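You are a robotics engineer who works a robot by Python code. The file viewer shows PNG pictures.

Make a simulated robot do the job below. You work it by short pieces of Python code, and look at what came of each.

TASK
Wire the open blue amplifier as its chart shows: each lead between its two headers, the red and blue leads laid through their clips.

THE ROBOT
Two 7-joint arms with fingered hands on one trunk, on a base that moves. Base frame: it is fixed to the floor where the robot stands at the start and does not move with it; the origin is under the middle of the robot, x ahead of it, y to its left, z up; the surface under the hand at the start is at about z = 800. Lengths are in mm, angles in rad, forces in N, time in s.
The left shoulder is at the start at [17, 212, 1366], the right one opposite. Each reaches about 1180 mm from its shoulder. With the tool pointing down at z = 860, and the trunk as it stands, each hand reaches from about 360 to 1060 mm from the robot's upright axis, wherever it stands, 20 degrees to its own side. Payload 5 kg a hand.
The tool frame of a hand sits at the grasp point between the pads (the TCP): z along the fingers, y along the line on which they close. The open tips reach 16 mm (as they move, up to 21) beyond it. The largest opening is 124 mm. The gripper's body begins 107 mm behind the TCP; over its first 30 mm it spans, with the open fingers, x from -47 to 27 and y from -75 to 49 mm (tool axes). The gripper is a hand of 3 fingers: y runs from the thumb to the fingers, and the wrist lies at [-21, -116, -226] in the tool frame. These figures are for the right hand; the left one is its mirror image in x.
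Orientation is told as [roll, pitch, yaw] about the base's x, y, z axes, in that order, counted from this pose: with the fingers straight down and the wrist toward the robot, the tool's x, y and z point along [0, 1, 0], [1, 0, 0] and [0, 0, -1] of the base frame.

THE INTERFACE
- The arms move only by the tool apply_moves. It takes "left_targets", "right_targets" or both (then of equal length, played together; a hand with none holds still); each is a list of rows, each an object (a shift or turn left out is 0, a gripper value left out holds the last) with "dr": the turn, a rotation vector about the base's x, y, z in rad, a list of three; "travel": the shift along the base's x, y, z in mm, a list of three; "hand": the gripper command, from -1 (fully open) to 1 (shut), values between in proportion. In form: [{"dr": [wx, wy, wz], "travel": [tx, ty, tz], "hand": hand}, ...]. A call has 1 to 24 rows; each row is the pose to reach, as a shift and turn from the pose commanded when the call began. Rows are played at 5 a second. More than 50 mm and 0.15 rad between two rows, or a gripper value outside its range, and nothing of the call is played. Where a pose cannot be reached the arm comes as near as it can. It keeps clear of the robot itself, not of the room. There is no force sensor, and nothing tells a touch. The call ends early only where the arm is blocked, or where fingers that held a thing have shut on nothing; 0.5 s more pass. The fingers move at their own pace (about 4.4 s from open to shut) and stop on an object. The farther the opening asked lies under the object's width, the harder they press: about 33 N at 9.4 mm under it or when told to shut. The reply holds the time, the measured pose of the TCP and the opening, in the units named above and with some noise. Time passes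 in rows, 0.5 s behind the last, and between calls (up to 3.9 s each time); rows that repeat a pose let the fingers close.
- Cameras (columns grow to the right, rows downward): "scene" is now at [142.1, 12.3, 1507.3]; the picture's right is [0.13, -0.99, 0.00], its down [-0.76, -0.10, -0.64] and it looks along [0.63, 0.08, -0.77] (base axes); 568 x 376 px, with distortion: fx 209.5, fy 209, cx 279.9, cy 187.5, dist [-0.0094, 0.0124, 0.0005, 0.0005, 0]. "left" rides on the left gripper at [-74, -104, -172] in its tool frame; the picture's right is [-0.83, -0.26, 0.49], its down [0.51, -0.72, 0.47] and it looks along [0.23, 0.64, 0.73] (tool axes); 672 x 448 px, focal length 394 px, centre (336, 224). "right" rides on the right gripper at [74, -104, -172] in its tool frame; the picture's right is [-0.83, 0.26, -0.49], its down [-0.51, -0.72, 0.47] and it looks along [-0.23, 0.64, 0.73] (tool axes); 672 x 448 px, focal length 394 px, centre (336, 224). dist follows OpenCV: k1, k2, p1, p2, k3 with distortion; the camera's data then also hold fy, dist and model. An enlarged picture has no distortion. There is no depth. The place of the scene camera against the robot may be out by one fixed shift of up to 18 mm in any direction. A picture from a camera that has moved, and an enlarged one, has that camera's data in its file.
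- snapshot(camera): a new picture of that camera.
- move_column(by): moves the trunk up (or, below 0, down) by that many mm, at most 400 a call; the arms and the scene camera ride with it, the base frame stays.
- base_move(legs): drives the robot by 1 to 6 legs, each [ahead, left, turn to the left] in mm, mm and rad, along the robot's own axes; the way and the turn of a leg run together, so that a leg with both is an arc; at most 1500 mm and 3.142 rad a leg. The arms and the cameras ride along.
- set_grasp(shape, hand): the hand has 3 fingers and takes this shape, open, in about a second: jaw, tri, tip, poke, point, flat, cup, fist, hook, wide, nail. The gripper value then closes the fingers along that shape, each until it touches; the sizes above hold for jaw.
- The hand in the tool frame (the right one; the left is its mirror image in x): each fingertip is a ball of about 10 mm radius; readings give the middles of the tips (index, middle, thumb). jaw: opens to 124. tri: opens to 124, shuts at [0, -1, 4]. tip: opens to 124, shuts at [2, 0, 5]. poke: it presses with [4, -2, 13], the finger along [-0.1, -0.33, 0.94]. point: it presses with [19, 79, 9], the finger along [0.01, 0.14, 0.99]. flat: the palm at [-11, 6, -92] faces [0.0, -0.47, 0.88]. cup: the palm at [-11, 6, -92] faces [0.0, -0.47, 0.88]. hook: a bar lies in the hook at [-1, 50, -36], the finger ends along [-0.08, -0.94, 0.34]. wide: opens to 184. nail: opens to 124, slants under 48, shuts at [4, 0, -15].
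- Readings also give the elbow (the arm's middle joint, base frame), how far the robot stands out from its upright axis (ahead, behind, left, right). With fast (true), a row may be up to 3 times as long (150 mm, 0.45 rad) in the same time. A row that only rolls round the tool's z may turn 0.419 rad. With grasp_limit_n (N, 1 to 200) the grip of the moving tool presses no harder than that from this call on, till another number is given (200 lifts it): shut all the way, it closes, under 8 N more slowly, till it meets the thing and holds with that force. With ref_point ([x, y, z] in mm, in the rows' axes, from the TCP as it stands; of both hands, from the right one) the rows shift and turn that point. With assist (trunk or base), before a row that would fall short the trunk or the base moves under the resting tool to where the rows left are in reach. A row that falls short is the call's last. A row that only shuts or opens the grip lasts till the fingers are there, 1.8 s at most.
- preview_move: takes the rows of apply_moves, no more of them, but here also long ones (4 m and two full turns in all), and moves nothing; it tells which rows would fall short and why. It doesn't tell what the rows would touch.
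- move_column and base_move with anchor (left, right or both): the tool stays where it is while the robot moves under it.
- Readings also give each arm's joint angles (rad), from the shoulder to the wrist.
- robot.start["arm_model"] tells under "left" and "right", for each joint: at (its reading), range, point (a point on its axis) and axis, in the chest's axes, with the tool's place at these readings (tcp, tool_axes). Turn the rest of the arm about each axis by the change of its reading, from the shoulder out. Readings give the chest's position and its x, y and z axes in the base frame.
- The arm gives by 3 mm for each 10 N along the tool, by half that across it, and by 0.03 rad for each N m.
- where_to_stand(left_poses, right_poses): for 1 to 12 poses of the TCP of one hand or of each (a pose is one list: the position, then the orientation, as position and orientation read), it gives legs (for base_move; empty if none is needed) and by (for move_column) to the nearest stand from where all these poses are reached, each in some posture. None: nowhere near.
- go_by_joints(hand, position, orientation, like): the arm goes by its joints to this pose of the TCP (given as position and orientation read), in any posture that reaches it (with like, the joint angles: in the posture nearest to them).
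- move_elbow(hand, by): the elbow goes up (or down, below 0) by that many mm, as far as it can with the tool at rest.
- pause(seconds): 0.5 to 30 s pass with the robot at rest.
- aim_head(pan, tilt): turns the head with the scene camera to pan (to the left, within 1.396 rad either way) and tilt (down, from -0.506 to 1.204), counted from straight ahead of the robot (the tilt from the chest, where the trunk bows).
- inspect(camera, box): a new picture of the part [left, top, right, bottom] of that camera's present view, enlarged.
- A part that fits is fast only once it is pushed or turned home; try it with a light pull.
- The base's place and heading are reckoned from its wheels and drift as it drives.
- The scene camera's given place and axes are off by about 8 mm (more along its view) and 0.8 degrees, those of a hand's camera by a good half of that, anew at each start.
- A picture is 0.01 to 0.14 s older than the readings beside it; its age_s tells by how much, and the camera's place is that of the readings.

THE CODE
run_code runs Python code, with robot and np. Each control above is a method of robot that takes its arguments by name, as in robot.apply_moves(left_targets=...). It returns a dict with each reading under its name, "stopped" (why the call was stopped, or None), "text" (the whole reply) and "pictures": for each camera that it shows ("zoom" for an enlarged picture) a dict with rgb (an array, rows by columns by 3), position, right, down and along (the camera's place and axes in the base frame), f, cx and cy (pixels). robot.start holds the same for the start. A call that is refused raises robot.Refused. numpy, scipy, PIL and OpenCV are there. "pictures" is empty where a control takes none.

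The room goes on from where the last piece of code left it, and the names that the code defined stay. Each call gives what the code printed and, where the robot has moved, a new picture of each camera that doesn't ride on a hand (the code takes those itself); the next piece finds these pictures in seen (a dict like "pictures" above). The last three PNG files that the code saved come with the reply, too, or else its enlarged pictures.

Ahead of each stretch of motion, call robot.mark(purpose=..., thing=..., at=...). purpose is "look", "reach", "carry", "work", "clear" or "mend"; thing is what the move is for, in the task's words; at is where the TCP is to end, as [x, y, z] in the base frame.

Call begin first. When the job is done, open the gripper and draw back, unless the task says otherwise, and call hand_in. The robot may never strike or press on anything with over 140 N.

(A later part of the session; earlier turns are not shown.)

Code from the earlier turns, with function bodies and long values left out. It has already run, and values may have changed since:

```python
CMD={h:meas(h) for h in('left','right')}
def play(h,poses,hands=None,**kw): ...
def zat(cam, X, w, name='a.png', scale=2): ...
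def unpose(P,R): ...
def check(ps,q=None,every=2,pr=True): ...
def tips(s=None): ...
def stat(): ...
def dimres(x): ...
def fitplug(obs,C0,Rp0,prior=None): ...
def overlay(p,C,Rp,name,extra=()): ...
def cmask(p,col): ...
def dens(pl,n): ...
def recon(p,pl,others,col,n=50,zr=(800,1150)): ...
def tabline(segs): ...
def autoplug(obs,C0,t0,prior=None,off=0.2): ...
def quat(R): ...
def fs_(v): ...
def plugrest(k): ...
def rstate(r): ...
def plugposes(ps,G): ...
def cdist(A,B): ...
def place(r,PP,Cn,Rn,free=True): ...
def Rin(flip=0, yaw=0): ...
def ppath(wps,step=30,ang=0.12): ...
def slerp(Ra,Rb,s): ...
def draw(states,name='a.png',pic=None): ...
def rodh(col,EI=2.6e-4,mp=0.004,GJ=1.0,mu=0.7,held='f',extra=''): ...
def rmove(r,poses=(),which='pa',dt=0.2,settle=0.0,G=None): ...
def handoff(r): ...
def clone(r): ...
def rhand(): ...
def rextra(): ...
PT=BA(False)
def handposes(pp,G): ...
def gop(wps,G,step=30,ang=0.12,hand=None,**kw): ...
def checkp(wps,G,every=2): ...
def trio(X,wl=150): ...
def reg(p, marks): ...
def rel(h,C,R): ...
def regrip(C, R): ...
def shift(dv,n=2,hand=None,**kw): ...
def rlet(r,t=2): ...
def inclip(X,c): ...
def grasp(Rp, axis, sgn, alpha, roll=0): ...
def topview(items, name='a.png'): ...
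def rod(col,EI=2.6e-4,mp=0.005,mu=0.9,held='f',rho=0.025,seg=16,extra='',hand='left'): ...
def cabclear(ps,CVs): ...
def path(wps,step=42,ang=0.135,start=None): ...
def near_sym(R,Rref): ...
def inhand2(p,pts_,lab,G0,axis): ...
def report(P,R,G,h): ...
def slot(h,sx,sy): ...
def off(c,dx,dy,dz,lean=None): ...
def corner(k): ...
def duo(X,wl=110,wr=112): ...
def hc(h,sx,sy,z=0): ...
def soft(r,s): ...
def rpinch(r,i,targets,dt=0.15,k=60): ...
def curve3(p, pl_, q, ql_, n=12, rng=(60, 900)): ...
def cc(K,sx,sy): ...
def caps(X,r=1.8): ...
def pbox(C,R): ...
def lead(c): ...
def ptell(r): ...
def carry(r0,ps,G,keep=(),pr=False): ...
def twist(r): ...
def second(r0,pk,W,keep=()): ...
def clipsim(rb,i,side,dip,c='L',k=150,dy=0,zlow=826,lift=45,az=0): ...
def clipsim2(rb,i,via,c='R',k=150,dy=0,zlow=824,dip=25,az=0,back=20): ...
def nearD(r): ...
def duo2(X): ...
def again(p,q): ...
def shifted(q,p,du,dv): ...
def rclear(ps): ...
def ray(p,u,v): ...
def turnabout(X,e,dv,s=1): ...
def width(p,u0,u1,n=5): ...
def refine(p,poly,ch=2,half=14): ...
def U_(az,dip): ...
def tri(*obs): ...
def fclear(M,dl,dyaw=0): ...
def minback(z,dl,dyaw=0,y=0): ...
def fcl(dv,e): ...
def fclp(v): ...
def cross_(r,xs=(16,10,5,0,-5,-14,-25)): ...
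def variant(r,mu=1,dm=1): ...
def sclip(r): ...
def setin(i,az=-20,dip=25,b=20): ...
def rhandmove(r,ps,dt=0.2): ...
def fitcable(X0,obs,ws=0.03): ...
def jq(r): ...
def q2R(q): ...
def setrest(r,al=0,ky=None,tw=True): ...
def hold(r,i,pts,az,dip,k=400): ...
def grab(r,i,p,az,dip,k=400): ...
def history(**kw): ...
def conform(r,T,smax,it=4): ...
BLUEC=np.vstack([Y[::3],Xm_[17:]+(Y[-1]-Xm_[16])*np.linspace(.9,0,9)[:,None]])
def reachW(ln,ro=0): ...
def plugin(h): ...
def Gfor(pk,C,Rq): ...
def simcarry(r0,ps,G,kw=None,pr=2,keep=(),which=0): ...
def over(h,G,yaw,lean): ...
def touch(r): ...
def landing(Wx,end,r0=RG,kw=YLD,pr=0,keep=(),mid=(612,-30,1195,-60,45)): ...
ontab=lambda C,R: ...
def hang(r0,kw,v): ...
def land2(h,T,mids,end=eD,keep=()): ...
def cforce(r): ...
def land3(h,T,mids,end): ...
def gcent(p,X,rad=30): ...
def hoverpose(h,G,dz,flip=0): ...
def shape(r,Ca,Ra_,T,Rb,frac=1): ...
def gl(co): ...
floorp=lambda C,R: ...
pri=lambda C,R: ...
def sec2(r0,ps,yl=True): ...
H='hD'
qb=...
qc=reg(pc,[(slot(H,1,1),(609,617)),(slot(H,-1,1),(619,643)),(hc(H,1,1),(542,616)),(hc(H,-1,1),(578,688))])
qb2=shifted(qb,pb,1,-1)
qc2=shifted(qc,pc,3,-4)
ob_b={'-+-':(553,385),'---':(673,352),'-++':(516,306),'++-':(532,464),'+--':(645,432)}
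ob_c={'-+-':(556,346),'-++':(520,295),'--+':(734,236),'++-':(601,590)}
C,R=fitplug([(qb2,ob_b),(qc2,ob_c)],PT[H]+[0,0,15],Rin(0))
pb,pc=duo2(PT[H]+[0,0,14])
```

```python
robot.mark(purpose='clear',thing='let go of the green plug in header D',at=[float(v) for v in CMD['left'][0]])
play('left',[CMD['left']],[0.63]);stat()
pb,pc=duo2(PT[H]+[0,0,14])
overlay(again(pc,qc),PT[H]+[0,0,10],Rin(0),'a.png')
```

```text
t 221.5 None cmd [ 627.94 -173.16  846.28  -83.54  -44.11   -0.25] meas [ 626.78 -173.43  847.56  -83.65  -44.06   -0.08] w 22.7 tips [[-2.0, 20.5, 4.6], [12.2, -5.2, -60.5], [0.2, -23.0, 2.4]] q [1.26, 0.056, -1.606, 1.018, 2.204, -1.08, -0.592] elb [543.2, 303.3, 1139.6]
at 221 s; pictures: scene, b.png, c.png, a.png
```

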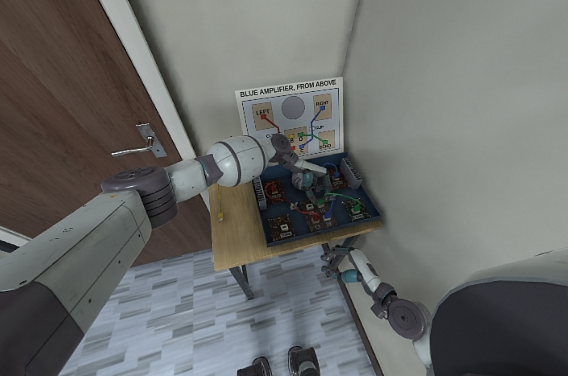

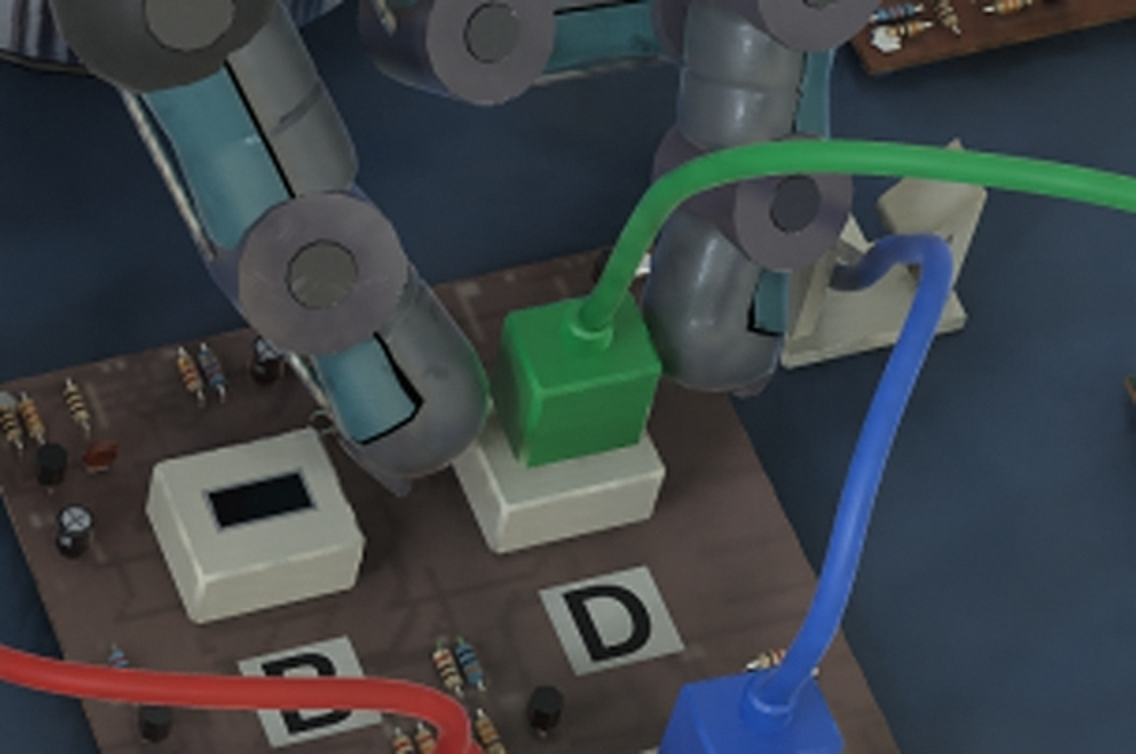

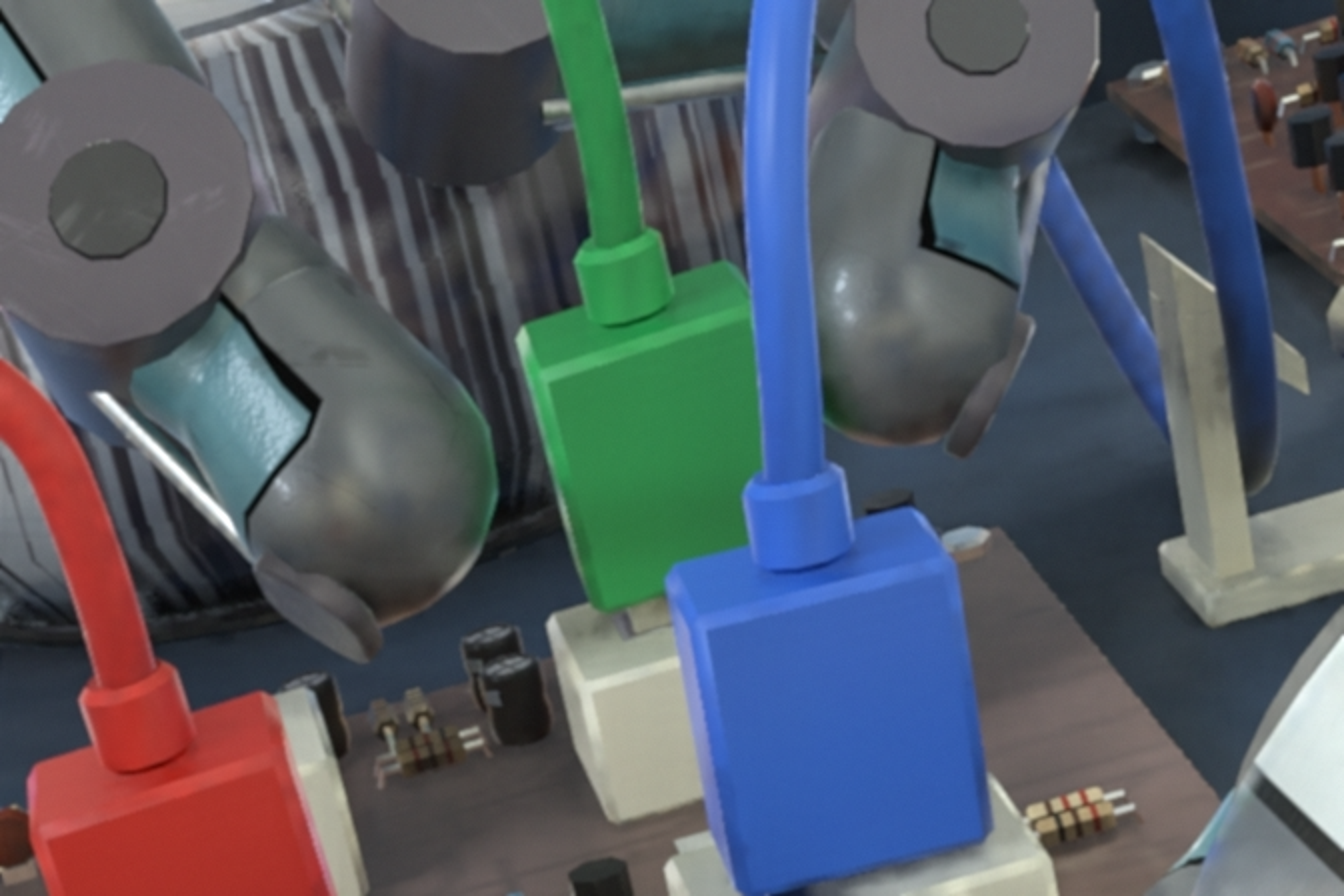

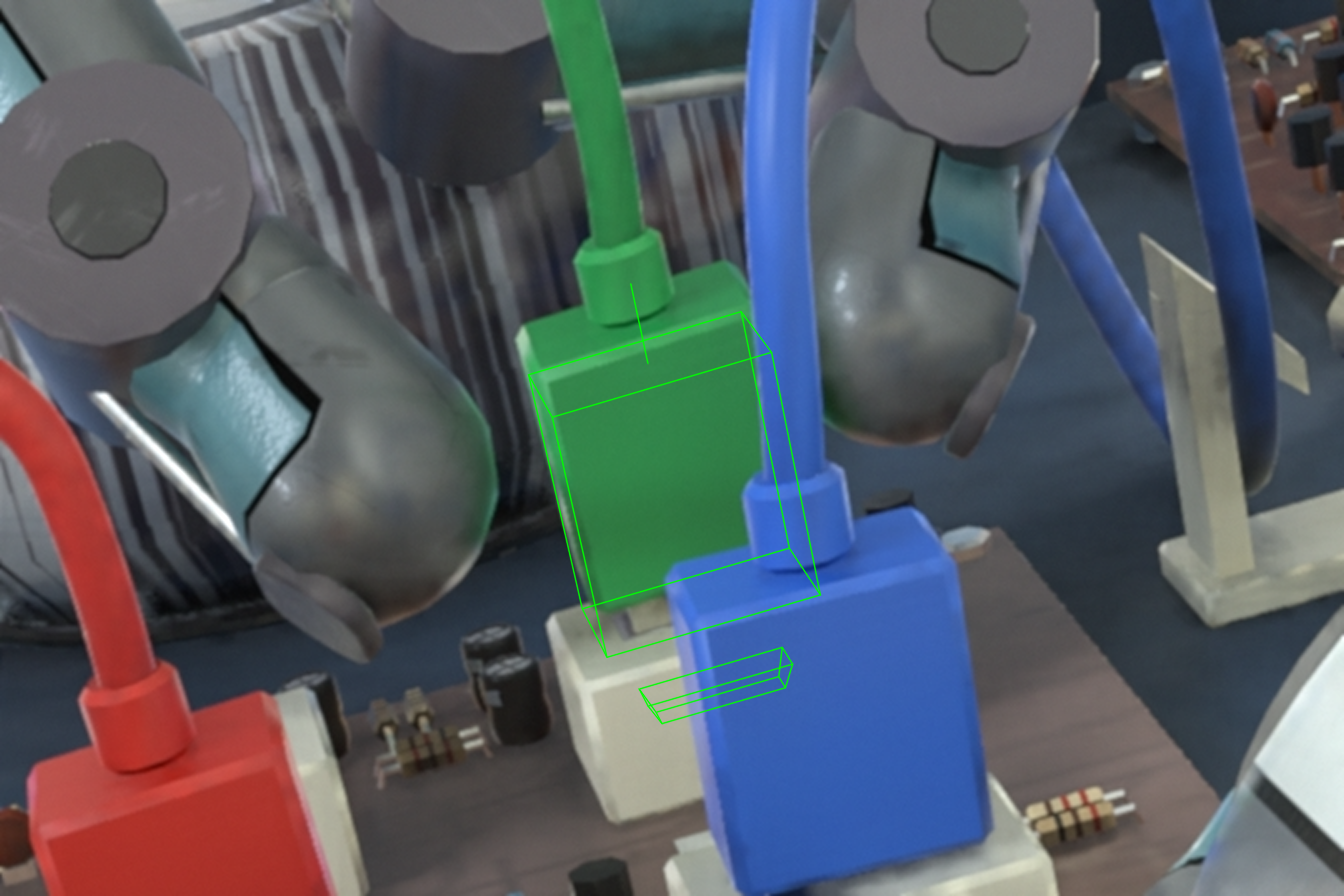

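```python
ob_b={'-+-':(536,389),'---':(662,366),'-++':(503,313),'++-':(528,469),'+--':(641,443)}
ob_c={'-+-':(539,377),'-++':(513,327),'--+':(728,257),'++-':(600,617)}
C,R=fitplug([(shifted(qb,pb,1,0),ob_b),(shifted(qc,pc,3,-2),ob_c)],PT[H]+[0,0,13],Rin(0));tip,e=rel(H,C,R)
print((tips()-C)@R)
robot.mark(purpose='mend',thing='pinch the green plug in header D again, lift it clear and press it home',at=[float(v) for v in CMD['left'][0]+[0,0,-12]])
play('left',[CMD['left']],[1]);stat()
pc0=zat('right',PT[H]+[0,0,14],112,'a.png')
shift([0.6,0,7],n=2)
pb,pc=duo2(PT[H]+[0,0,14])
```

```text
fit rms mm 0.27 max 0.7
tongue tip from slot [-0.27 -0.62 -4.08] centre [-0.32  0.24 13.9 ] turn xyz [-2.71 -0.19 -1.63]
[[ -3.84 -19.47   1.44]
 [-41.97  10.43  53.9 ]
 [ -5.91  24.05  -0.24]]
t 222.8 None cmd [ 627.94 -173.16  846.28  -83.54  -44.11   -0.25] meas [ 626.58 -173.43  847.36  -83.65  -44.06   -0.08] w 11.3 tips [[-4.5, 14.0, 5.1], [13.0, -3.5, -64.7], [1.4, -17.3, 3.1]] q [1.26, 0.056, -1.606, 1.018, 2.204, -1.079, -0.592] elb [543.2, 303.3, 1139.6]
t 223.5 None cmd [ 628.54 -173.16  853.28  -83.54  -44.11   -0.25] meas [ 627.58 -172.63  855.56  -83.65  -44.06   -0.08] w 11.3 tips [[-4.5, 14.0, 5.1], [12.6, -3.3, -69.3], [-0.7, -16.9, 3.4]] q [1.279, 0.061, -1.62, 1.035, 2.222, -1.072, -0.583] elb [548.8, 305.0, 1147.3]
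at 224 s; pictures: scene, a.png, b.png, c.png
```

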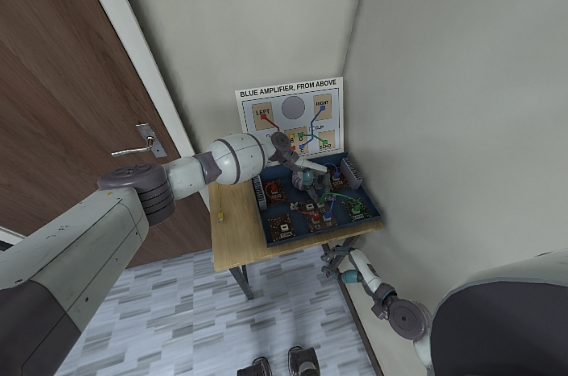

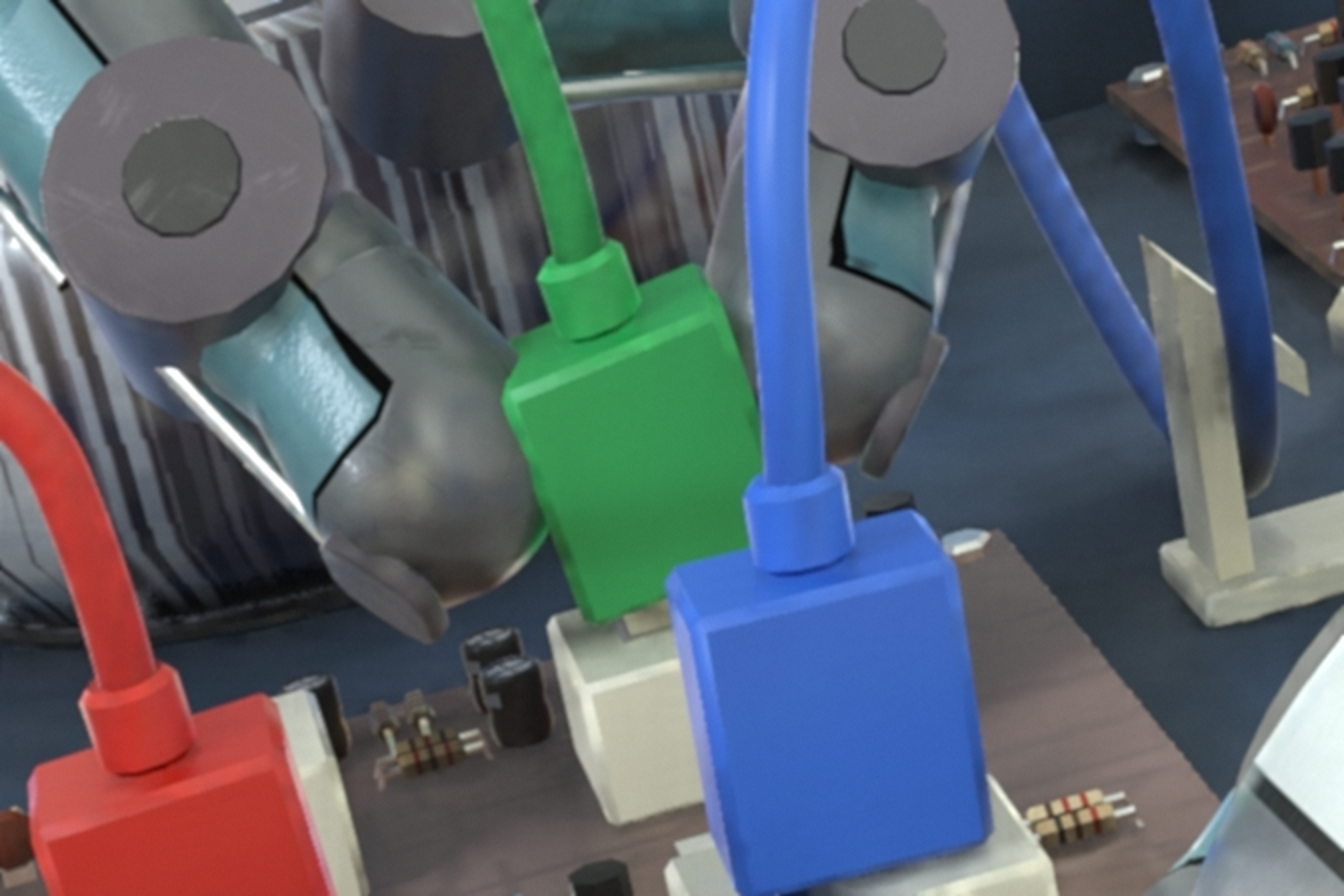

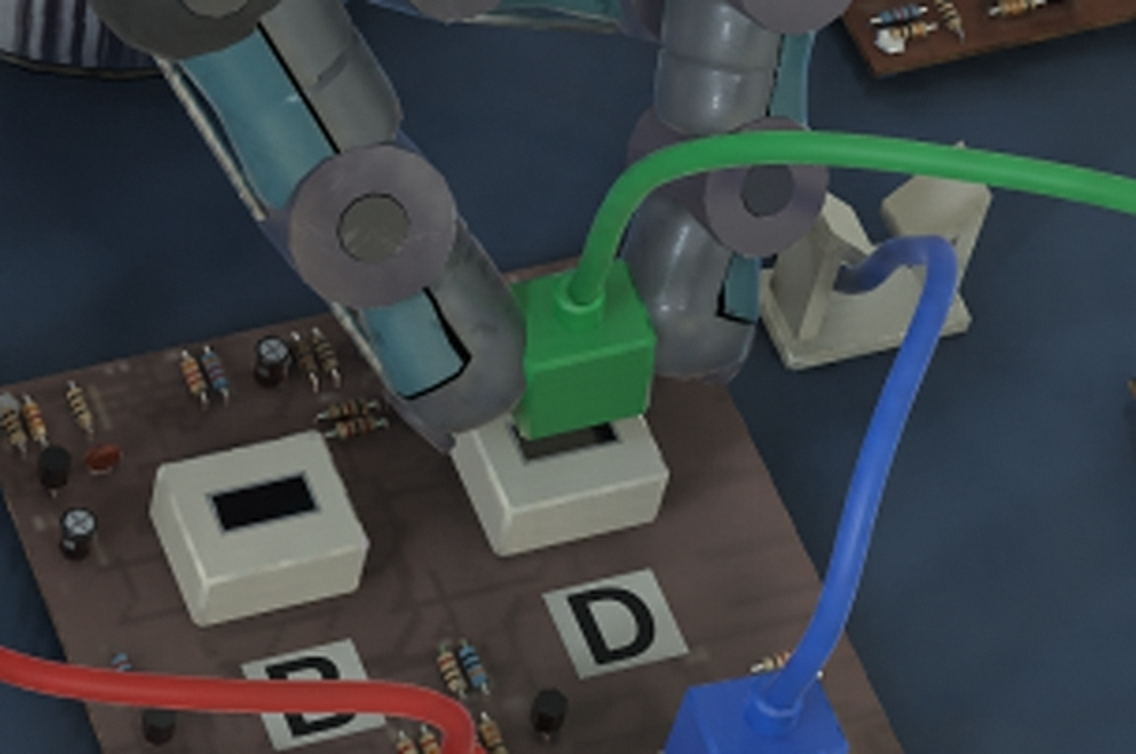

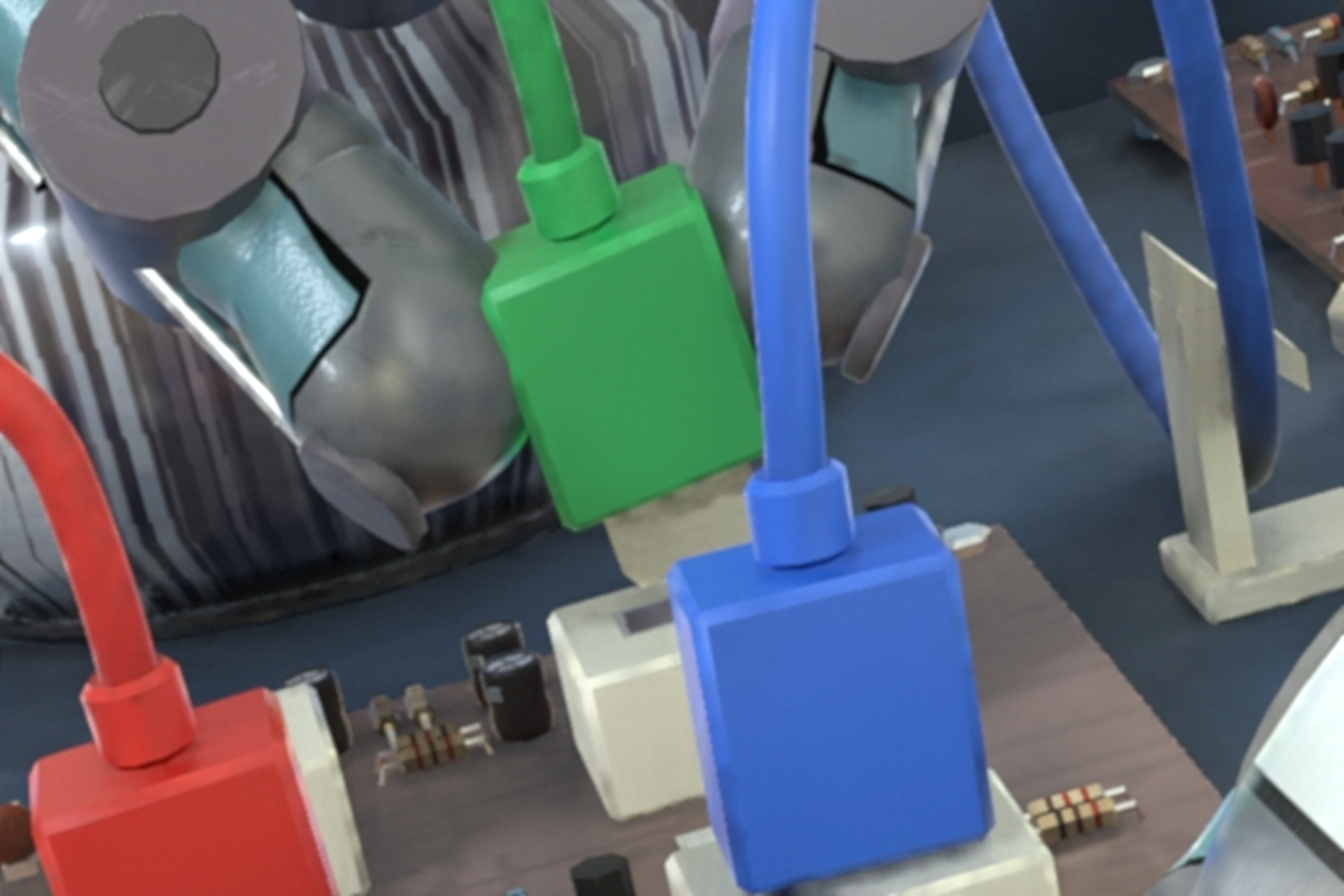

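```python
ob_b={'-+-':(528,369),'---':(654,343),'--+':(622,258),'++-':(526,441),'+--':(647,414)}
ob_c={'-+-':(479,297),'--+':(677,161),'---':(694,197),'++-':(567,534),'s+-':(624,572)}
qb2=shifted(qb,pb,5,3);qc2=shifted(qc,pc,4,-5)
C,R=fitplug([(qb2,ob_b),(qc2,ob_c)],PT[H]+[0,0,21],Rin(0));tip,e=rel(H,C,R)
print((tips()-C)@R)
pa=zat('left',PT[H]+[0,0,20],150,'a.png')
overlay(qb2,C,R,'b.png');overlay(qc2,C,R,'c.png')
```

```text
fit rms mm 0.19 max 0.52
tongue tip from slot [ 0.14 -0.43  3.54] centre [-0.06  2.07 21.36] turn xyz [-7.95 -0.92 -4.16]
[[ -4.67 -14.89  -0.08]
 [-48.26   6.21  61.41]
 [ -7.53  16.14  -0.96]]
at 224 s; pictures: a.png, b.png, c.png
```

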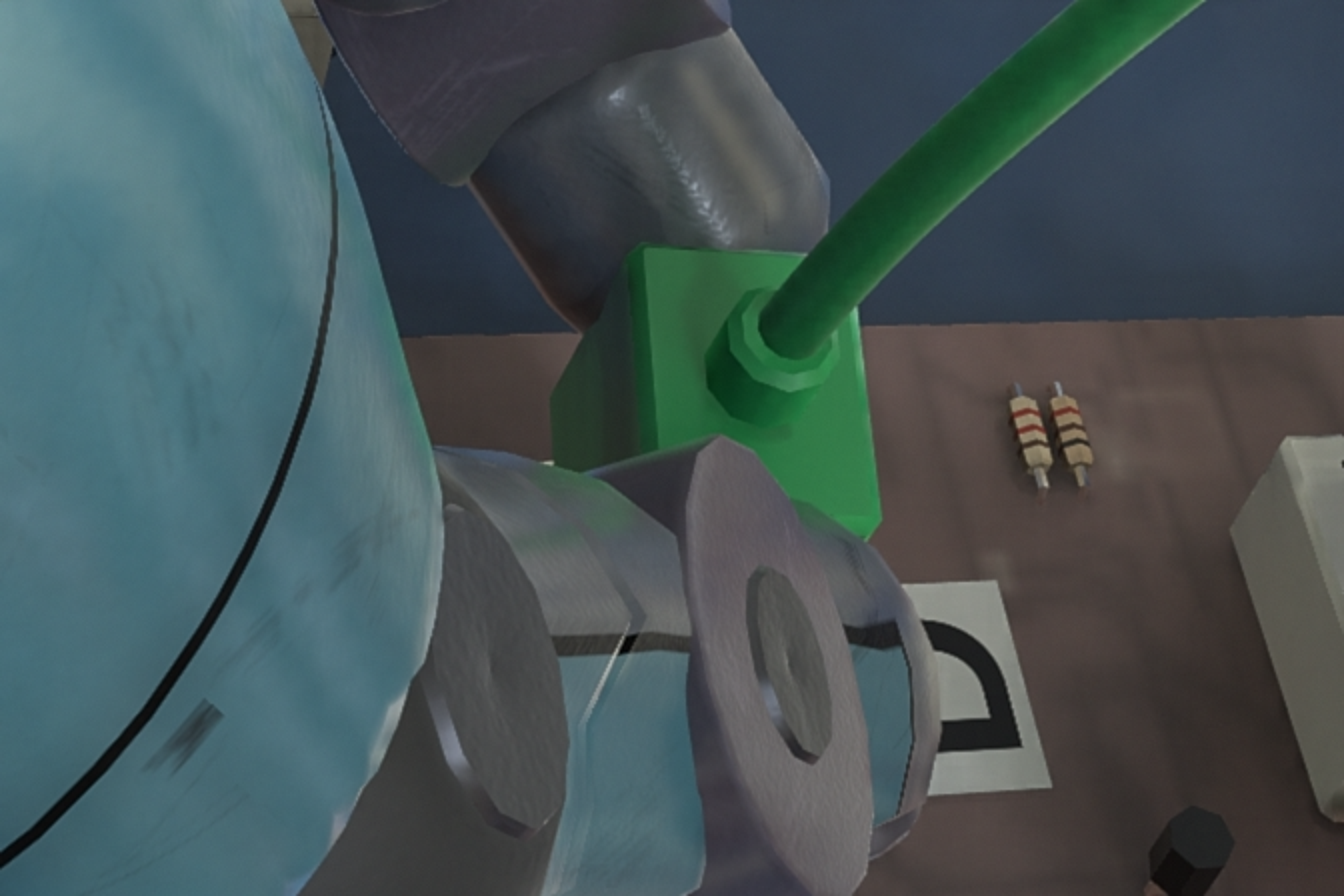

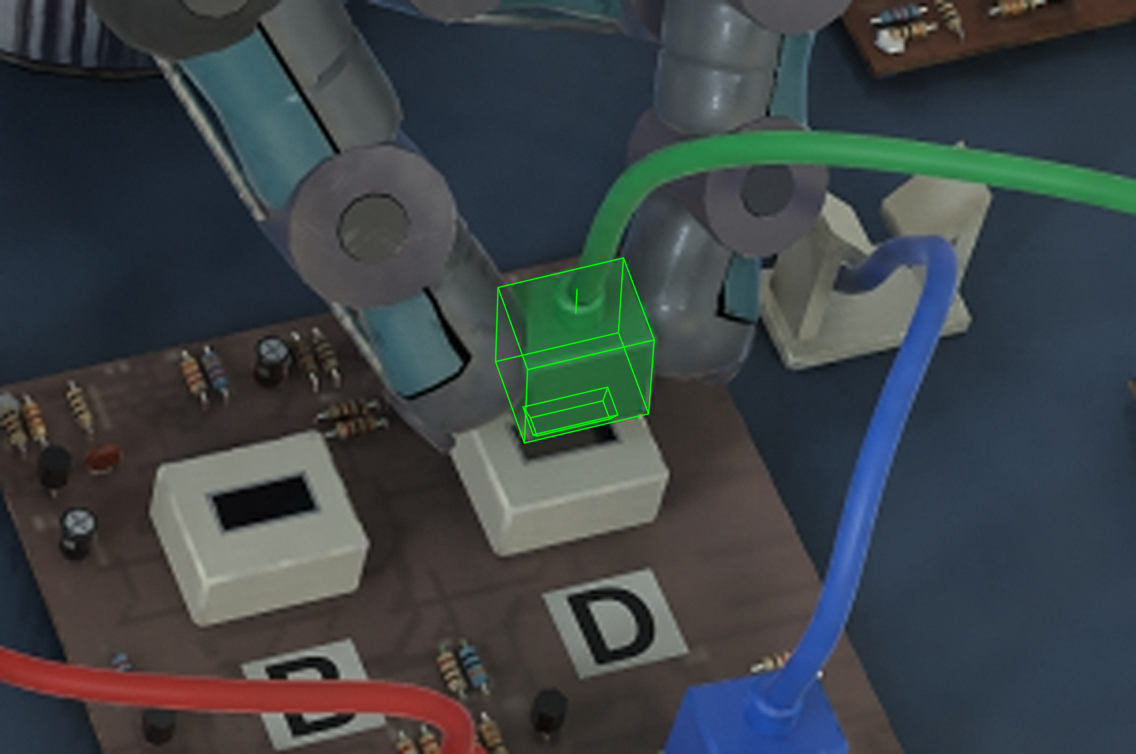

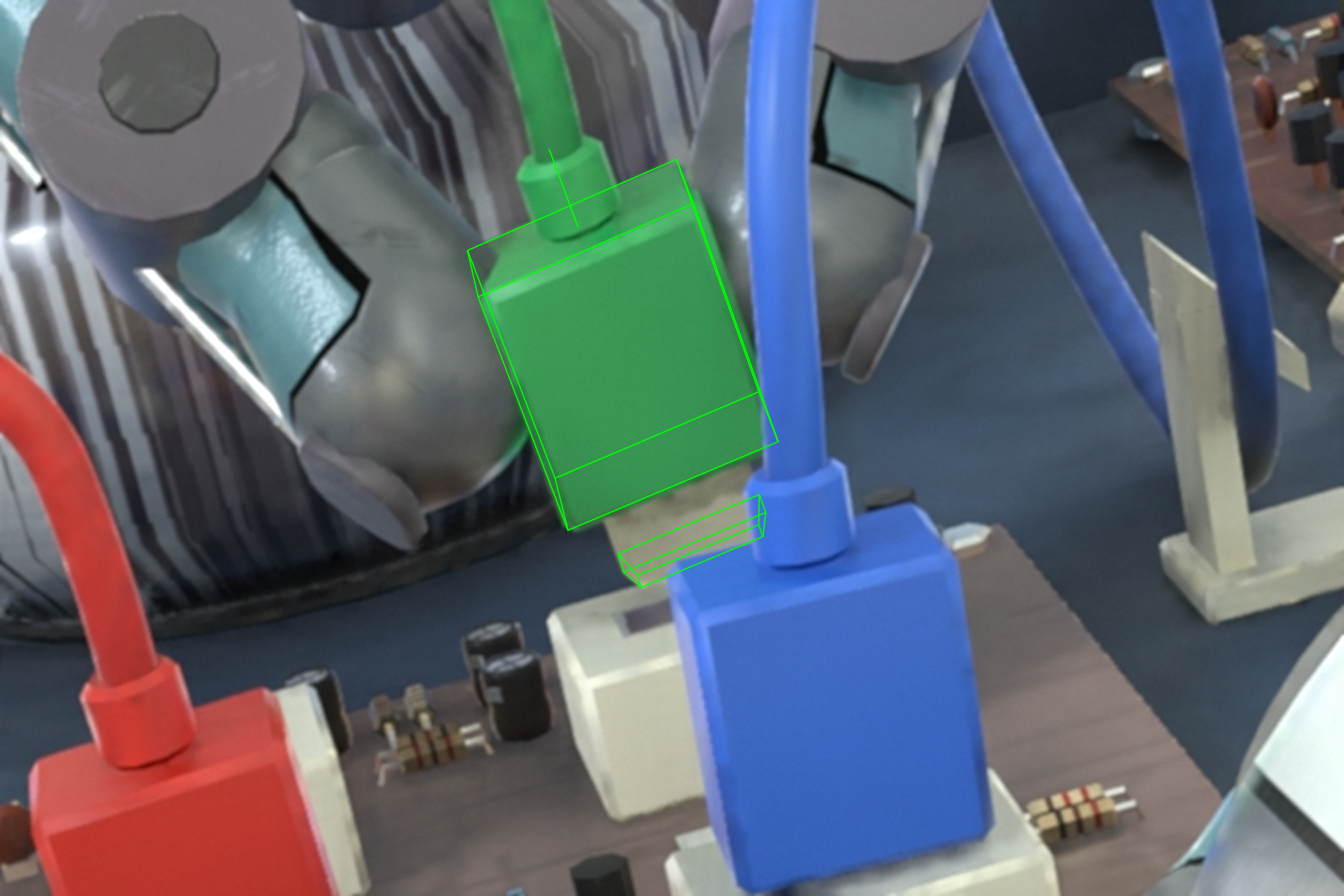

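```python
Xt=C+R@[18,0,0]
hp=turnabout(Xt,-e,[0,0.3,-1.8],0.7);print(unpose(*hp),cabclear([hp,(hp[0]+[0,0,-10],hp[1])],[BLUEC]));check([hp,(hp[0]+[0,0,-10],hp[1])],every=1)
play('left',[hp]);stat()
pb,pc=duo2(PT[H]+[0,0,14])
overlay(again(pc,qc2),PT[H]+[0,0,19.5],Rin(0),'a.png')
```

```text
[ 628.75 -174.75  851.57  -75.21  -43.88    7.53] [(12, 1), (10, 1)]
0 [ 629 -175  852  -75  -44    8] [ 1.31  0.06 -1.67  1.05  2.19 -1.04 -0.45] [ 556  303 1159] err 0.0 [(25, 'trafo', 9), (29, 'floor', 0)]
1 [ 629 -175  842  -75  -44    8] [ 1.3   0.05 -1.67  1.03  2.19 -1.04 -0.47] [ 553  300 1153] err 0.0 [(17, 'trafo', 13), (19, 'floor', 0)]
t 224.3 None cmd [ 628.75 -174.75  851.57  -75.21  -43.88    7.53] meas [ 628.76 -175.    852.49  -75.1   -44.03    7.66] w 11.3 tips [[-4.5, 14.0, 5.1], [13.5, -3.9, -70.7], [-0.7, -16.9, 3.4]] q [1.311, 0.056, -1.662, 1.054, 2.187, -1.042, -0.45] elb [556.3, 304.2, 1158.6]
at 224 s; pictures: scene, b.png, c.png, a.png
```

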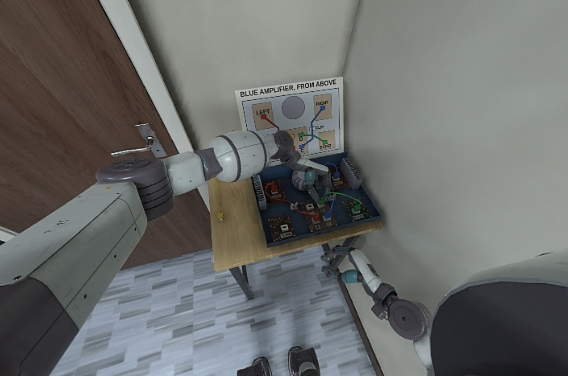

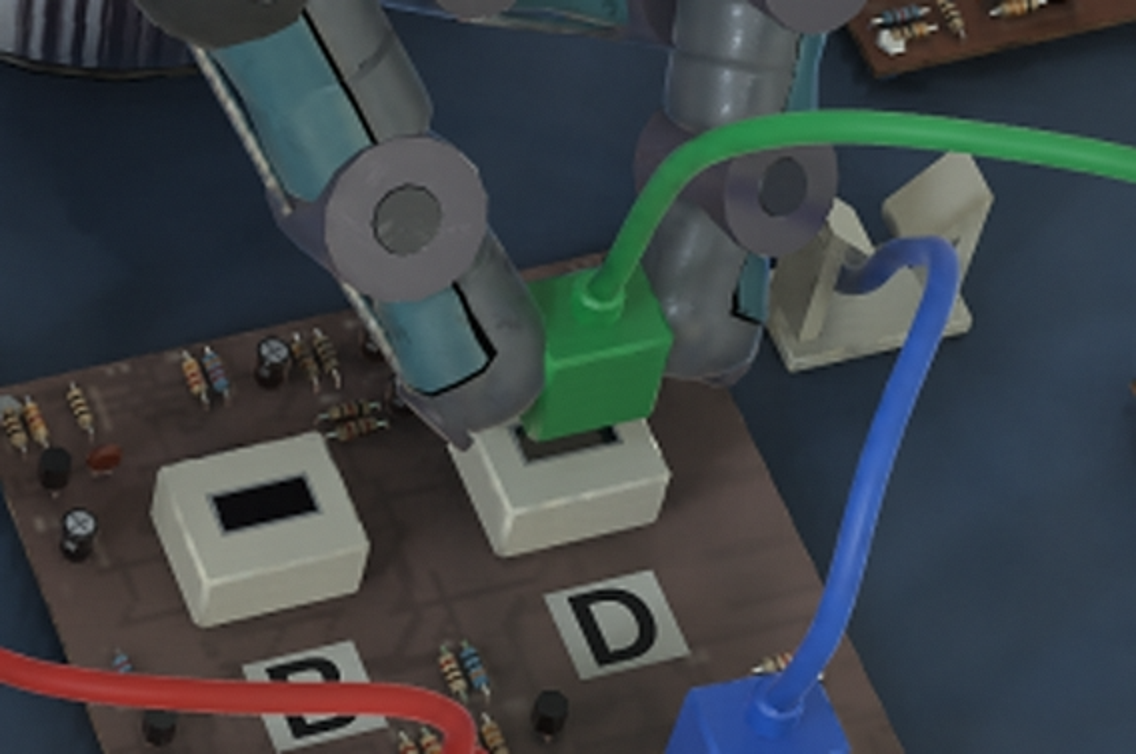

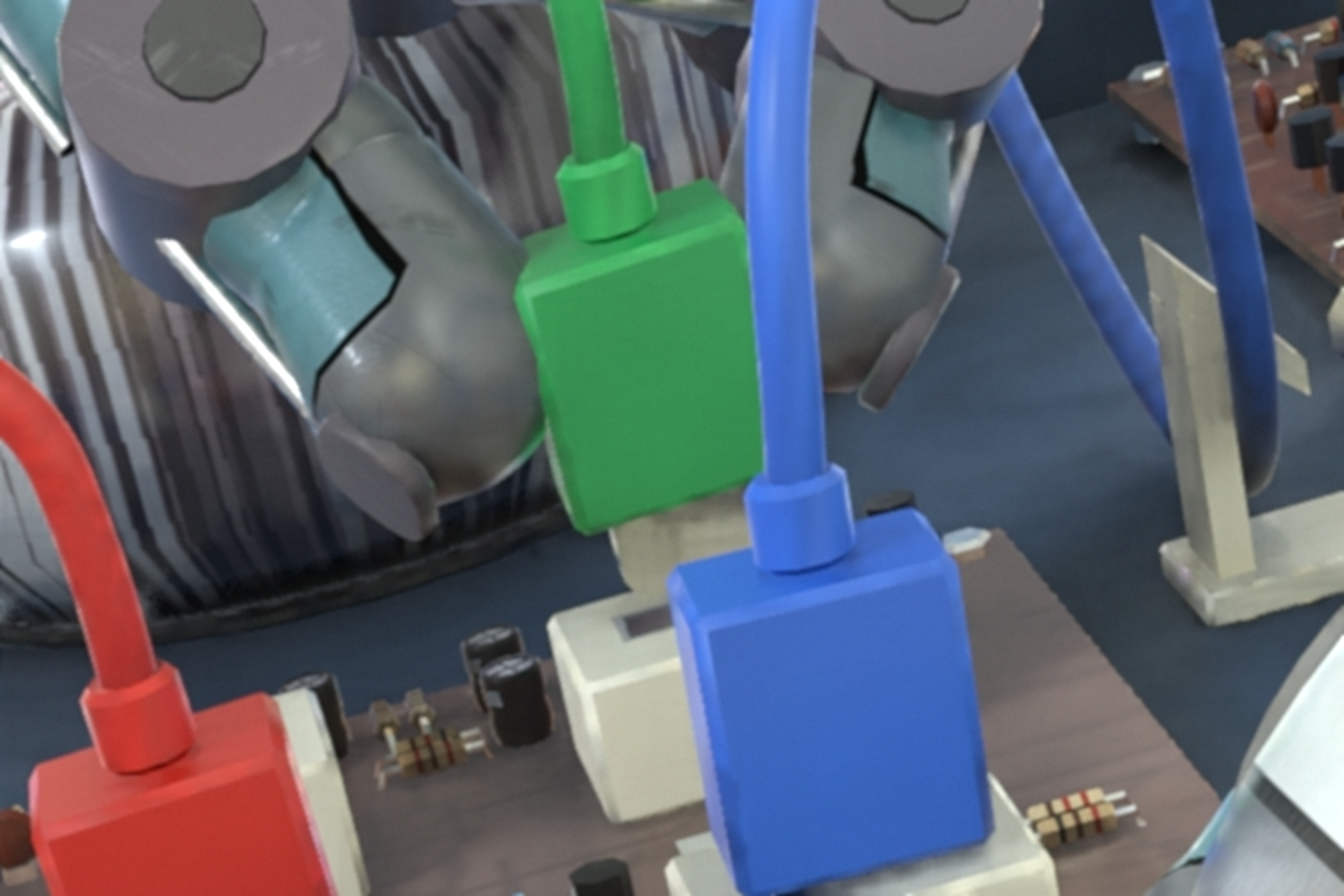

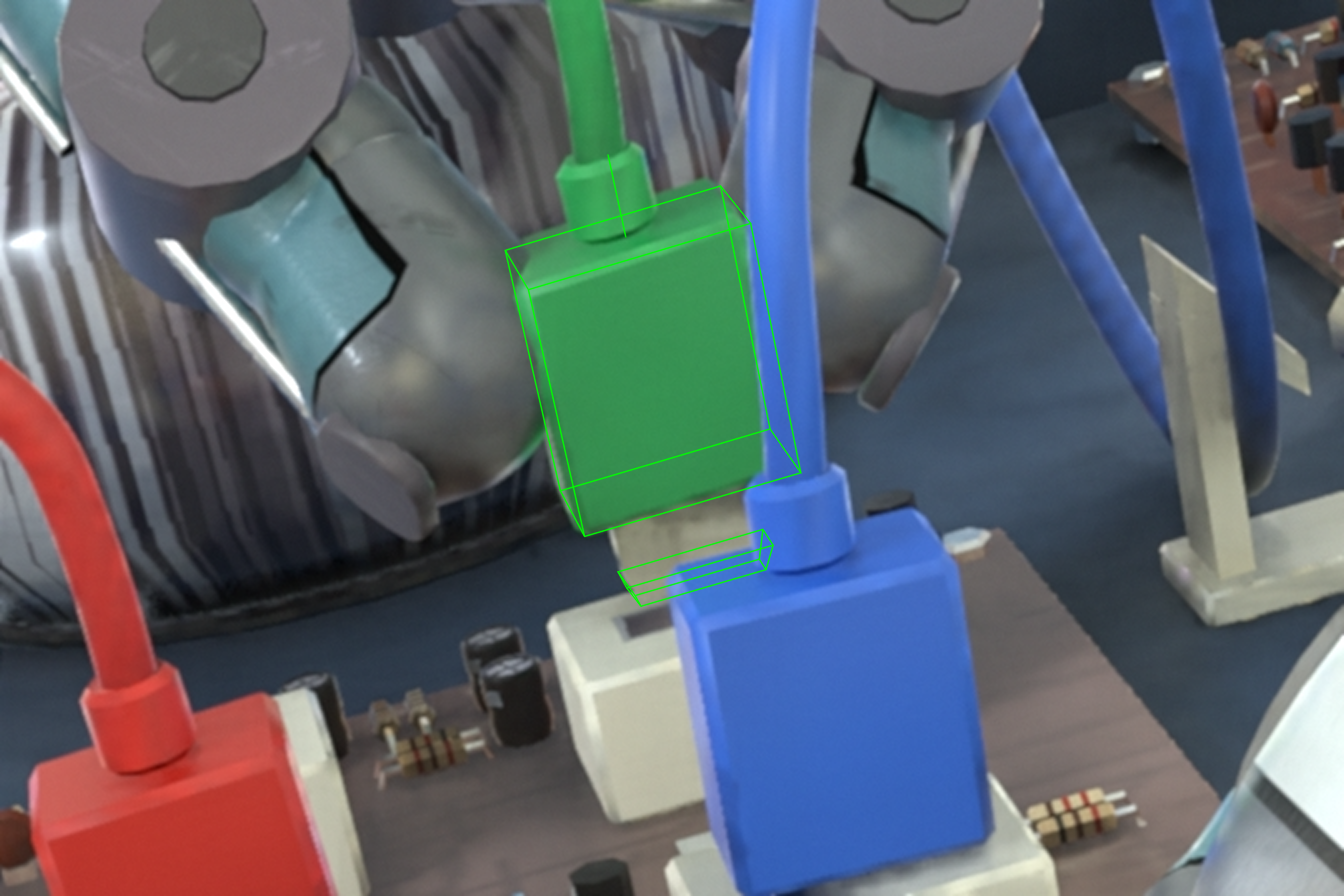

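```python
ob_b={'-+-':(551,366),'---':(674,337),'--+':(640,258),'++-':(534,443),'+--':(653,414)}
ob_c={'-+-':(516,294),'--+':(708,177),'---':(740,211),'++-':(582,539),'s+-':(627,588)}
qb2=shifted(qb,pb,6,5);qc2=shifted(qc,pc,4,0)
C,R=fitplug([(qb2,ob_b),(qc2,ob_c)],PT[H]+[0,0,21],Rin(0));tip,e=rel(H,C,R)
if np.abs(tip[:2]).max()<1.3:
    robot.mark(purpose='work',thing='press the green plug home in header D',at=[float(v) for v in CMD['left'][0]+[0,0,-18]])
    shift([-0.3-tip[0]*.5,-tip[1]*.5,-11],n=3)
    pb,pc=duo2(PT[H]+[0,0,14])
    overlay(again(pc,qc2),PT[H]+[0,0,10],Rin(0),'a.png')
```

```text
fit rms mm 0.22 max 0.49
tongue tip from slot [ 0.73 -0.52  2.25] centre [ 0.55  0.19 20.24] turn xyz [-2.24 -0.61 -0.73]
t 225.4 None cmd [ 628.09 -174.49  840.57  -75.21  -43.88    7.53] meas [ 628.75 -175.31  845.69  -75.31  -44.11    7.43] w 11.2 tips [[-4.5, 14.0, 5.1], [13.5, -3.9, -70.7], [-1.5, -16.3, 3.0]] q [1.297, 0.049, -1.656, 1.033, 2.183, -1.047, -0.464] elb [552.1, 301.3, 1153.4]
at 226 s; pictures: scene, b.png, c.png, a.png
```

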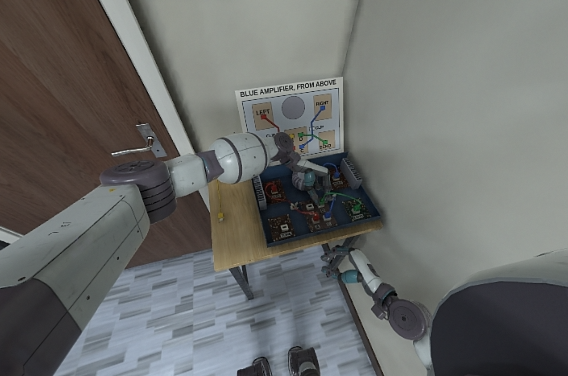

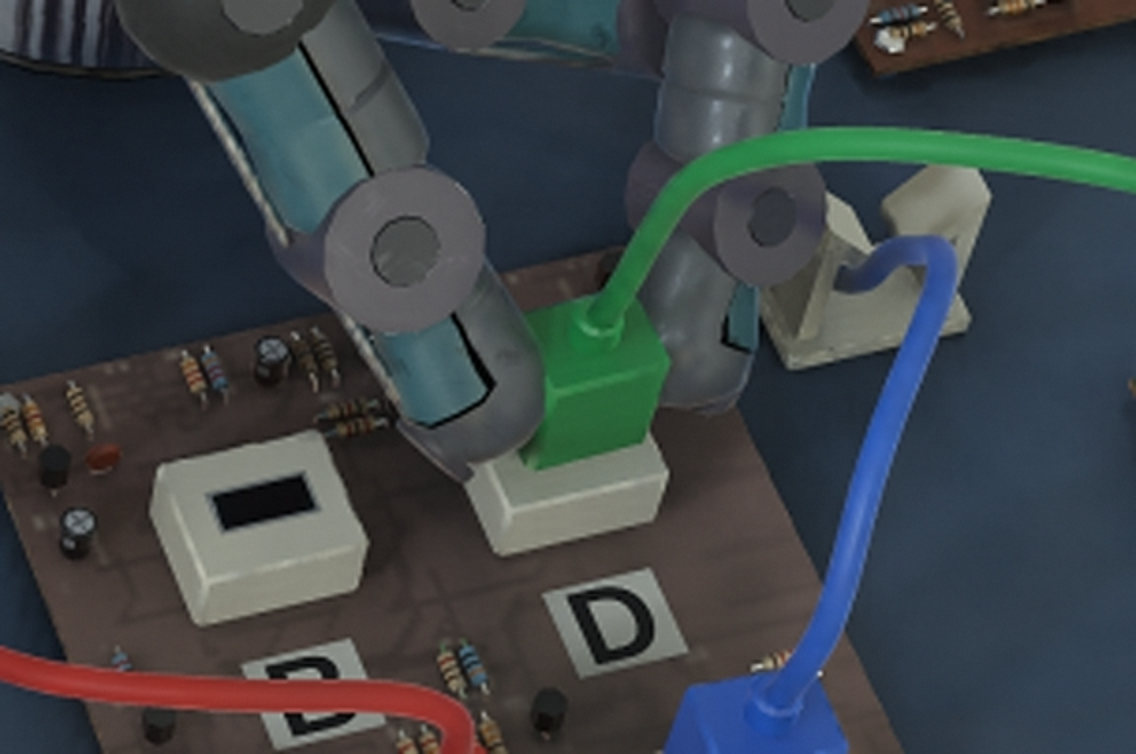

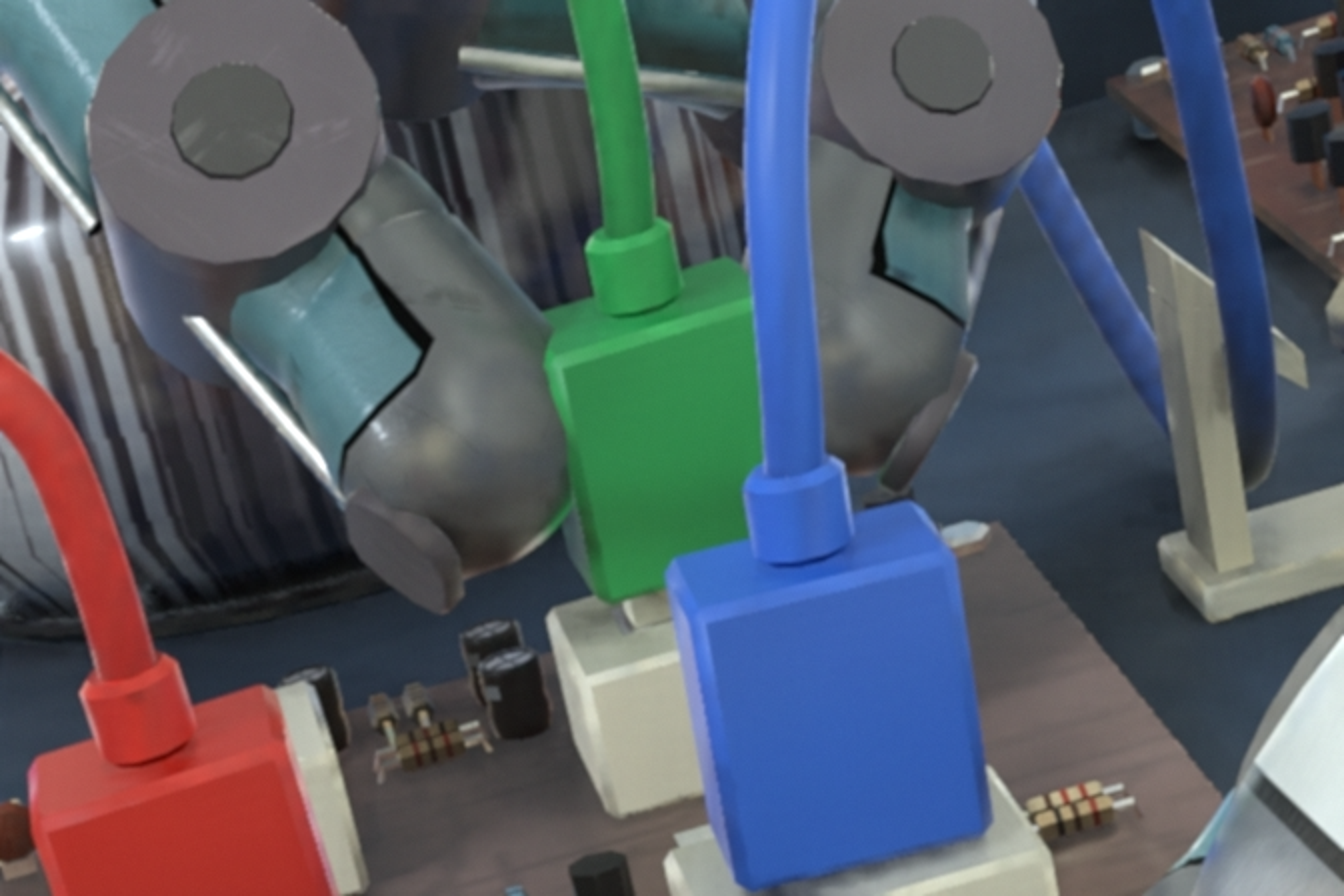

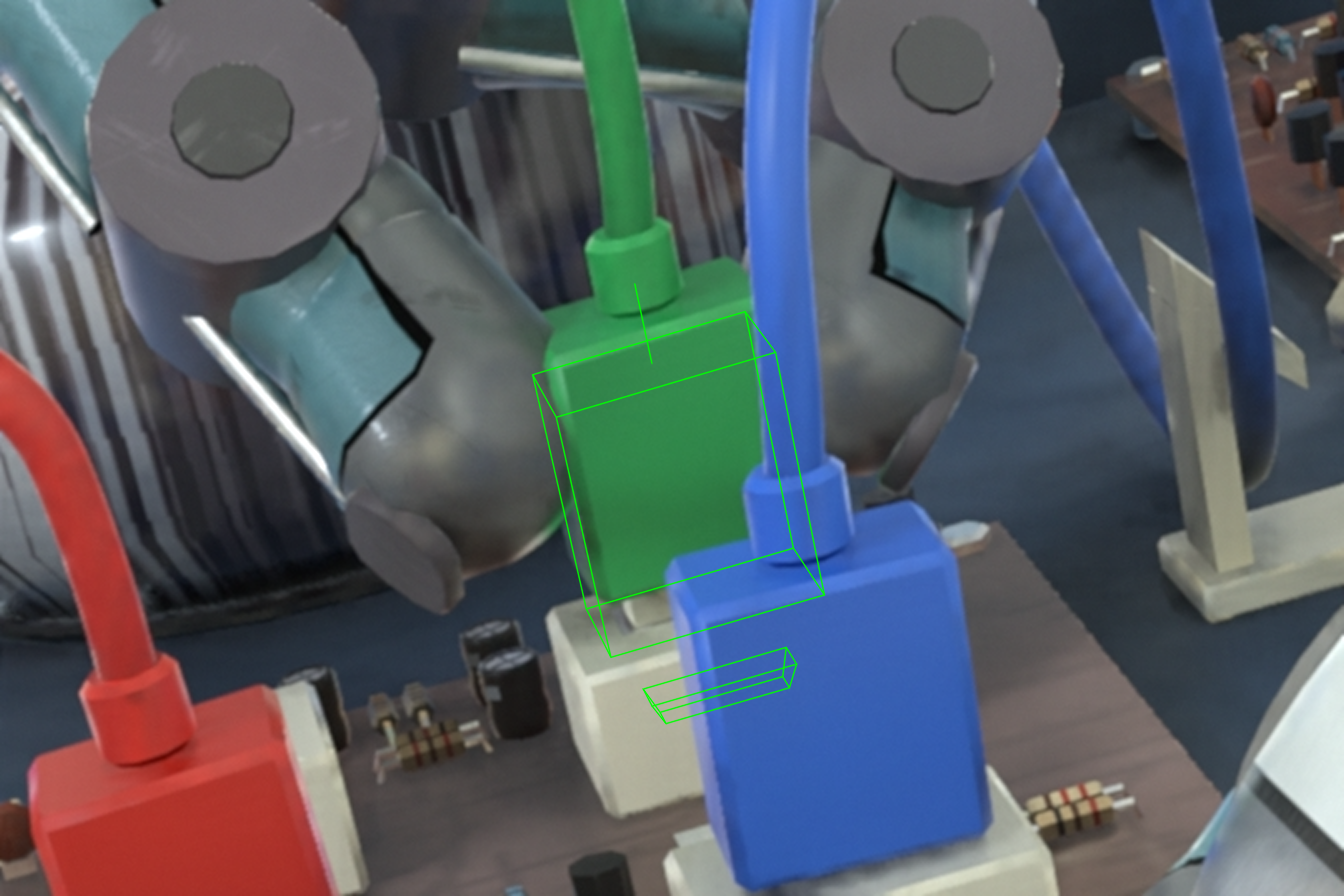

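```python
shift([-1.0,0.2,-7.5],n=3)
pb,pc=duo2(PT[H]+[0,0,14]);pc_pressed=pc
overlay(again(pc,qc2),PT[H]+[0,0,10],Rin(0),'a.png')
```

```text
t 226.4 None cmd [ 627.09 -174.29  833.07  -75.21  -43.88    7.53] meas [ 628.45 -175.51  841.29  -75.42  -44.12    7.27] w 11.3 tips [[-4.5, 14.0, 5.1], [13.5, -3.9, -70.7], [-1.5, -16.3, 3.0]] q [1.288, 0.045, -1.651, 1.019, 2.182, -1.051, -0.476] elb [550.1, 295.2, 1146.5]
at 226 s; pictures: scene, b.png, c.png, a.png
```

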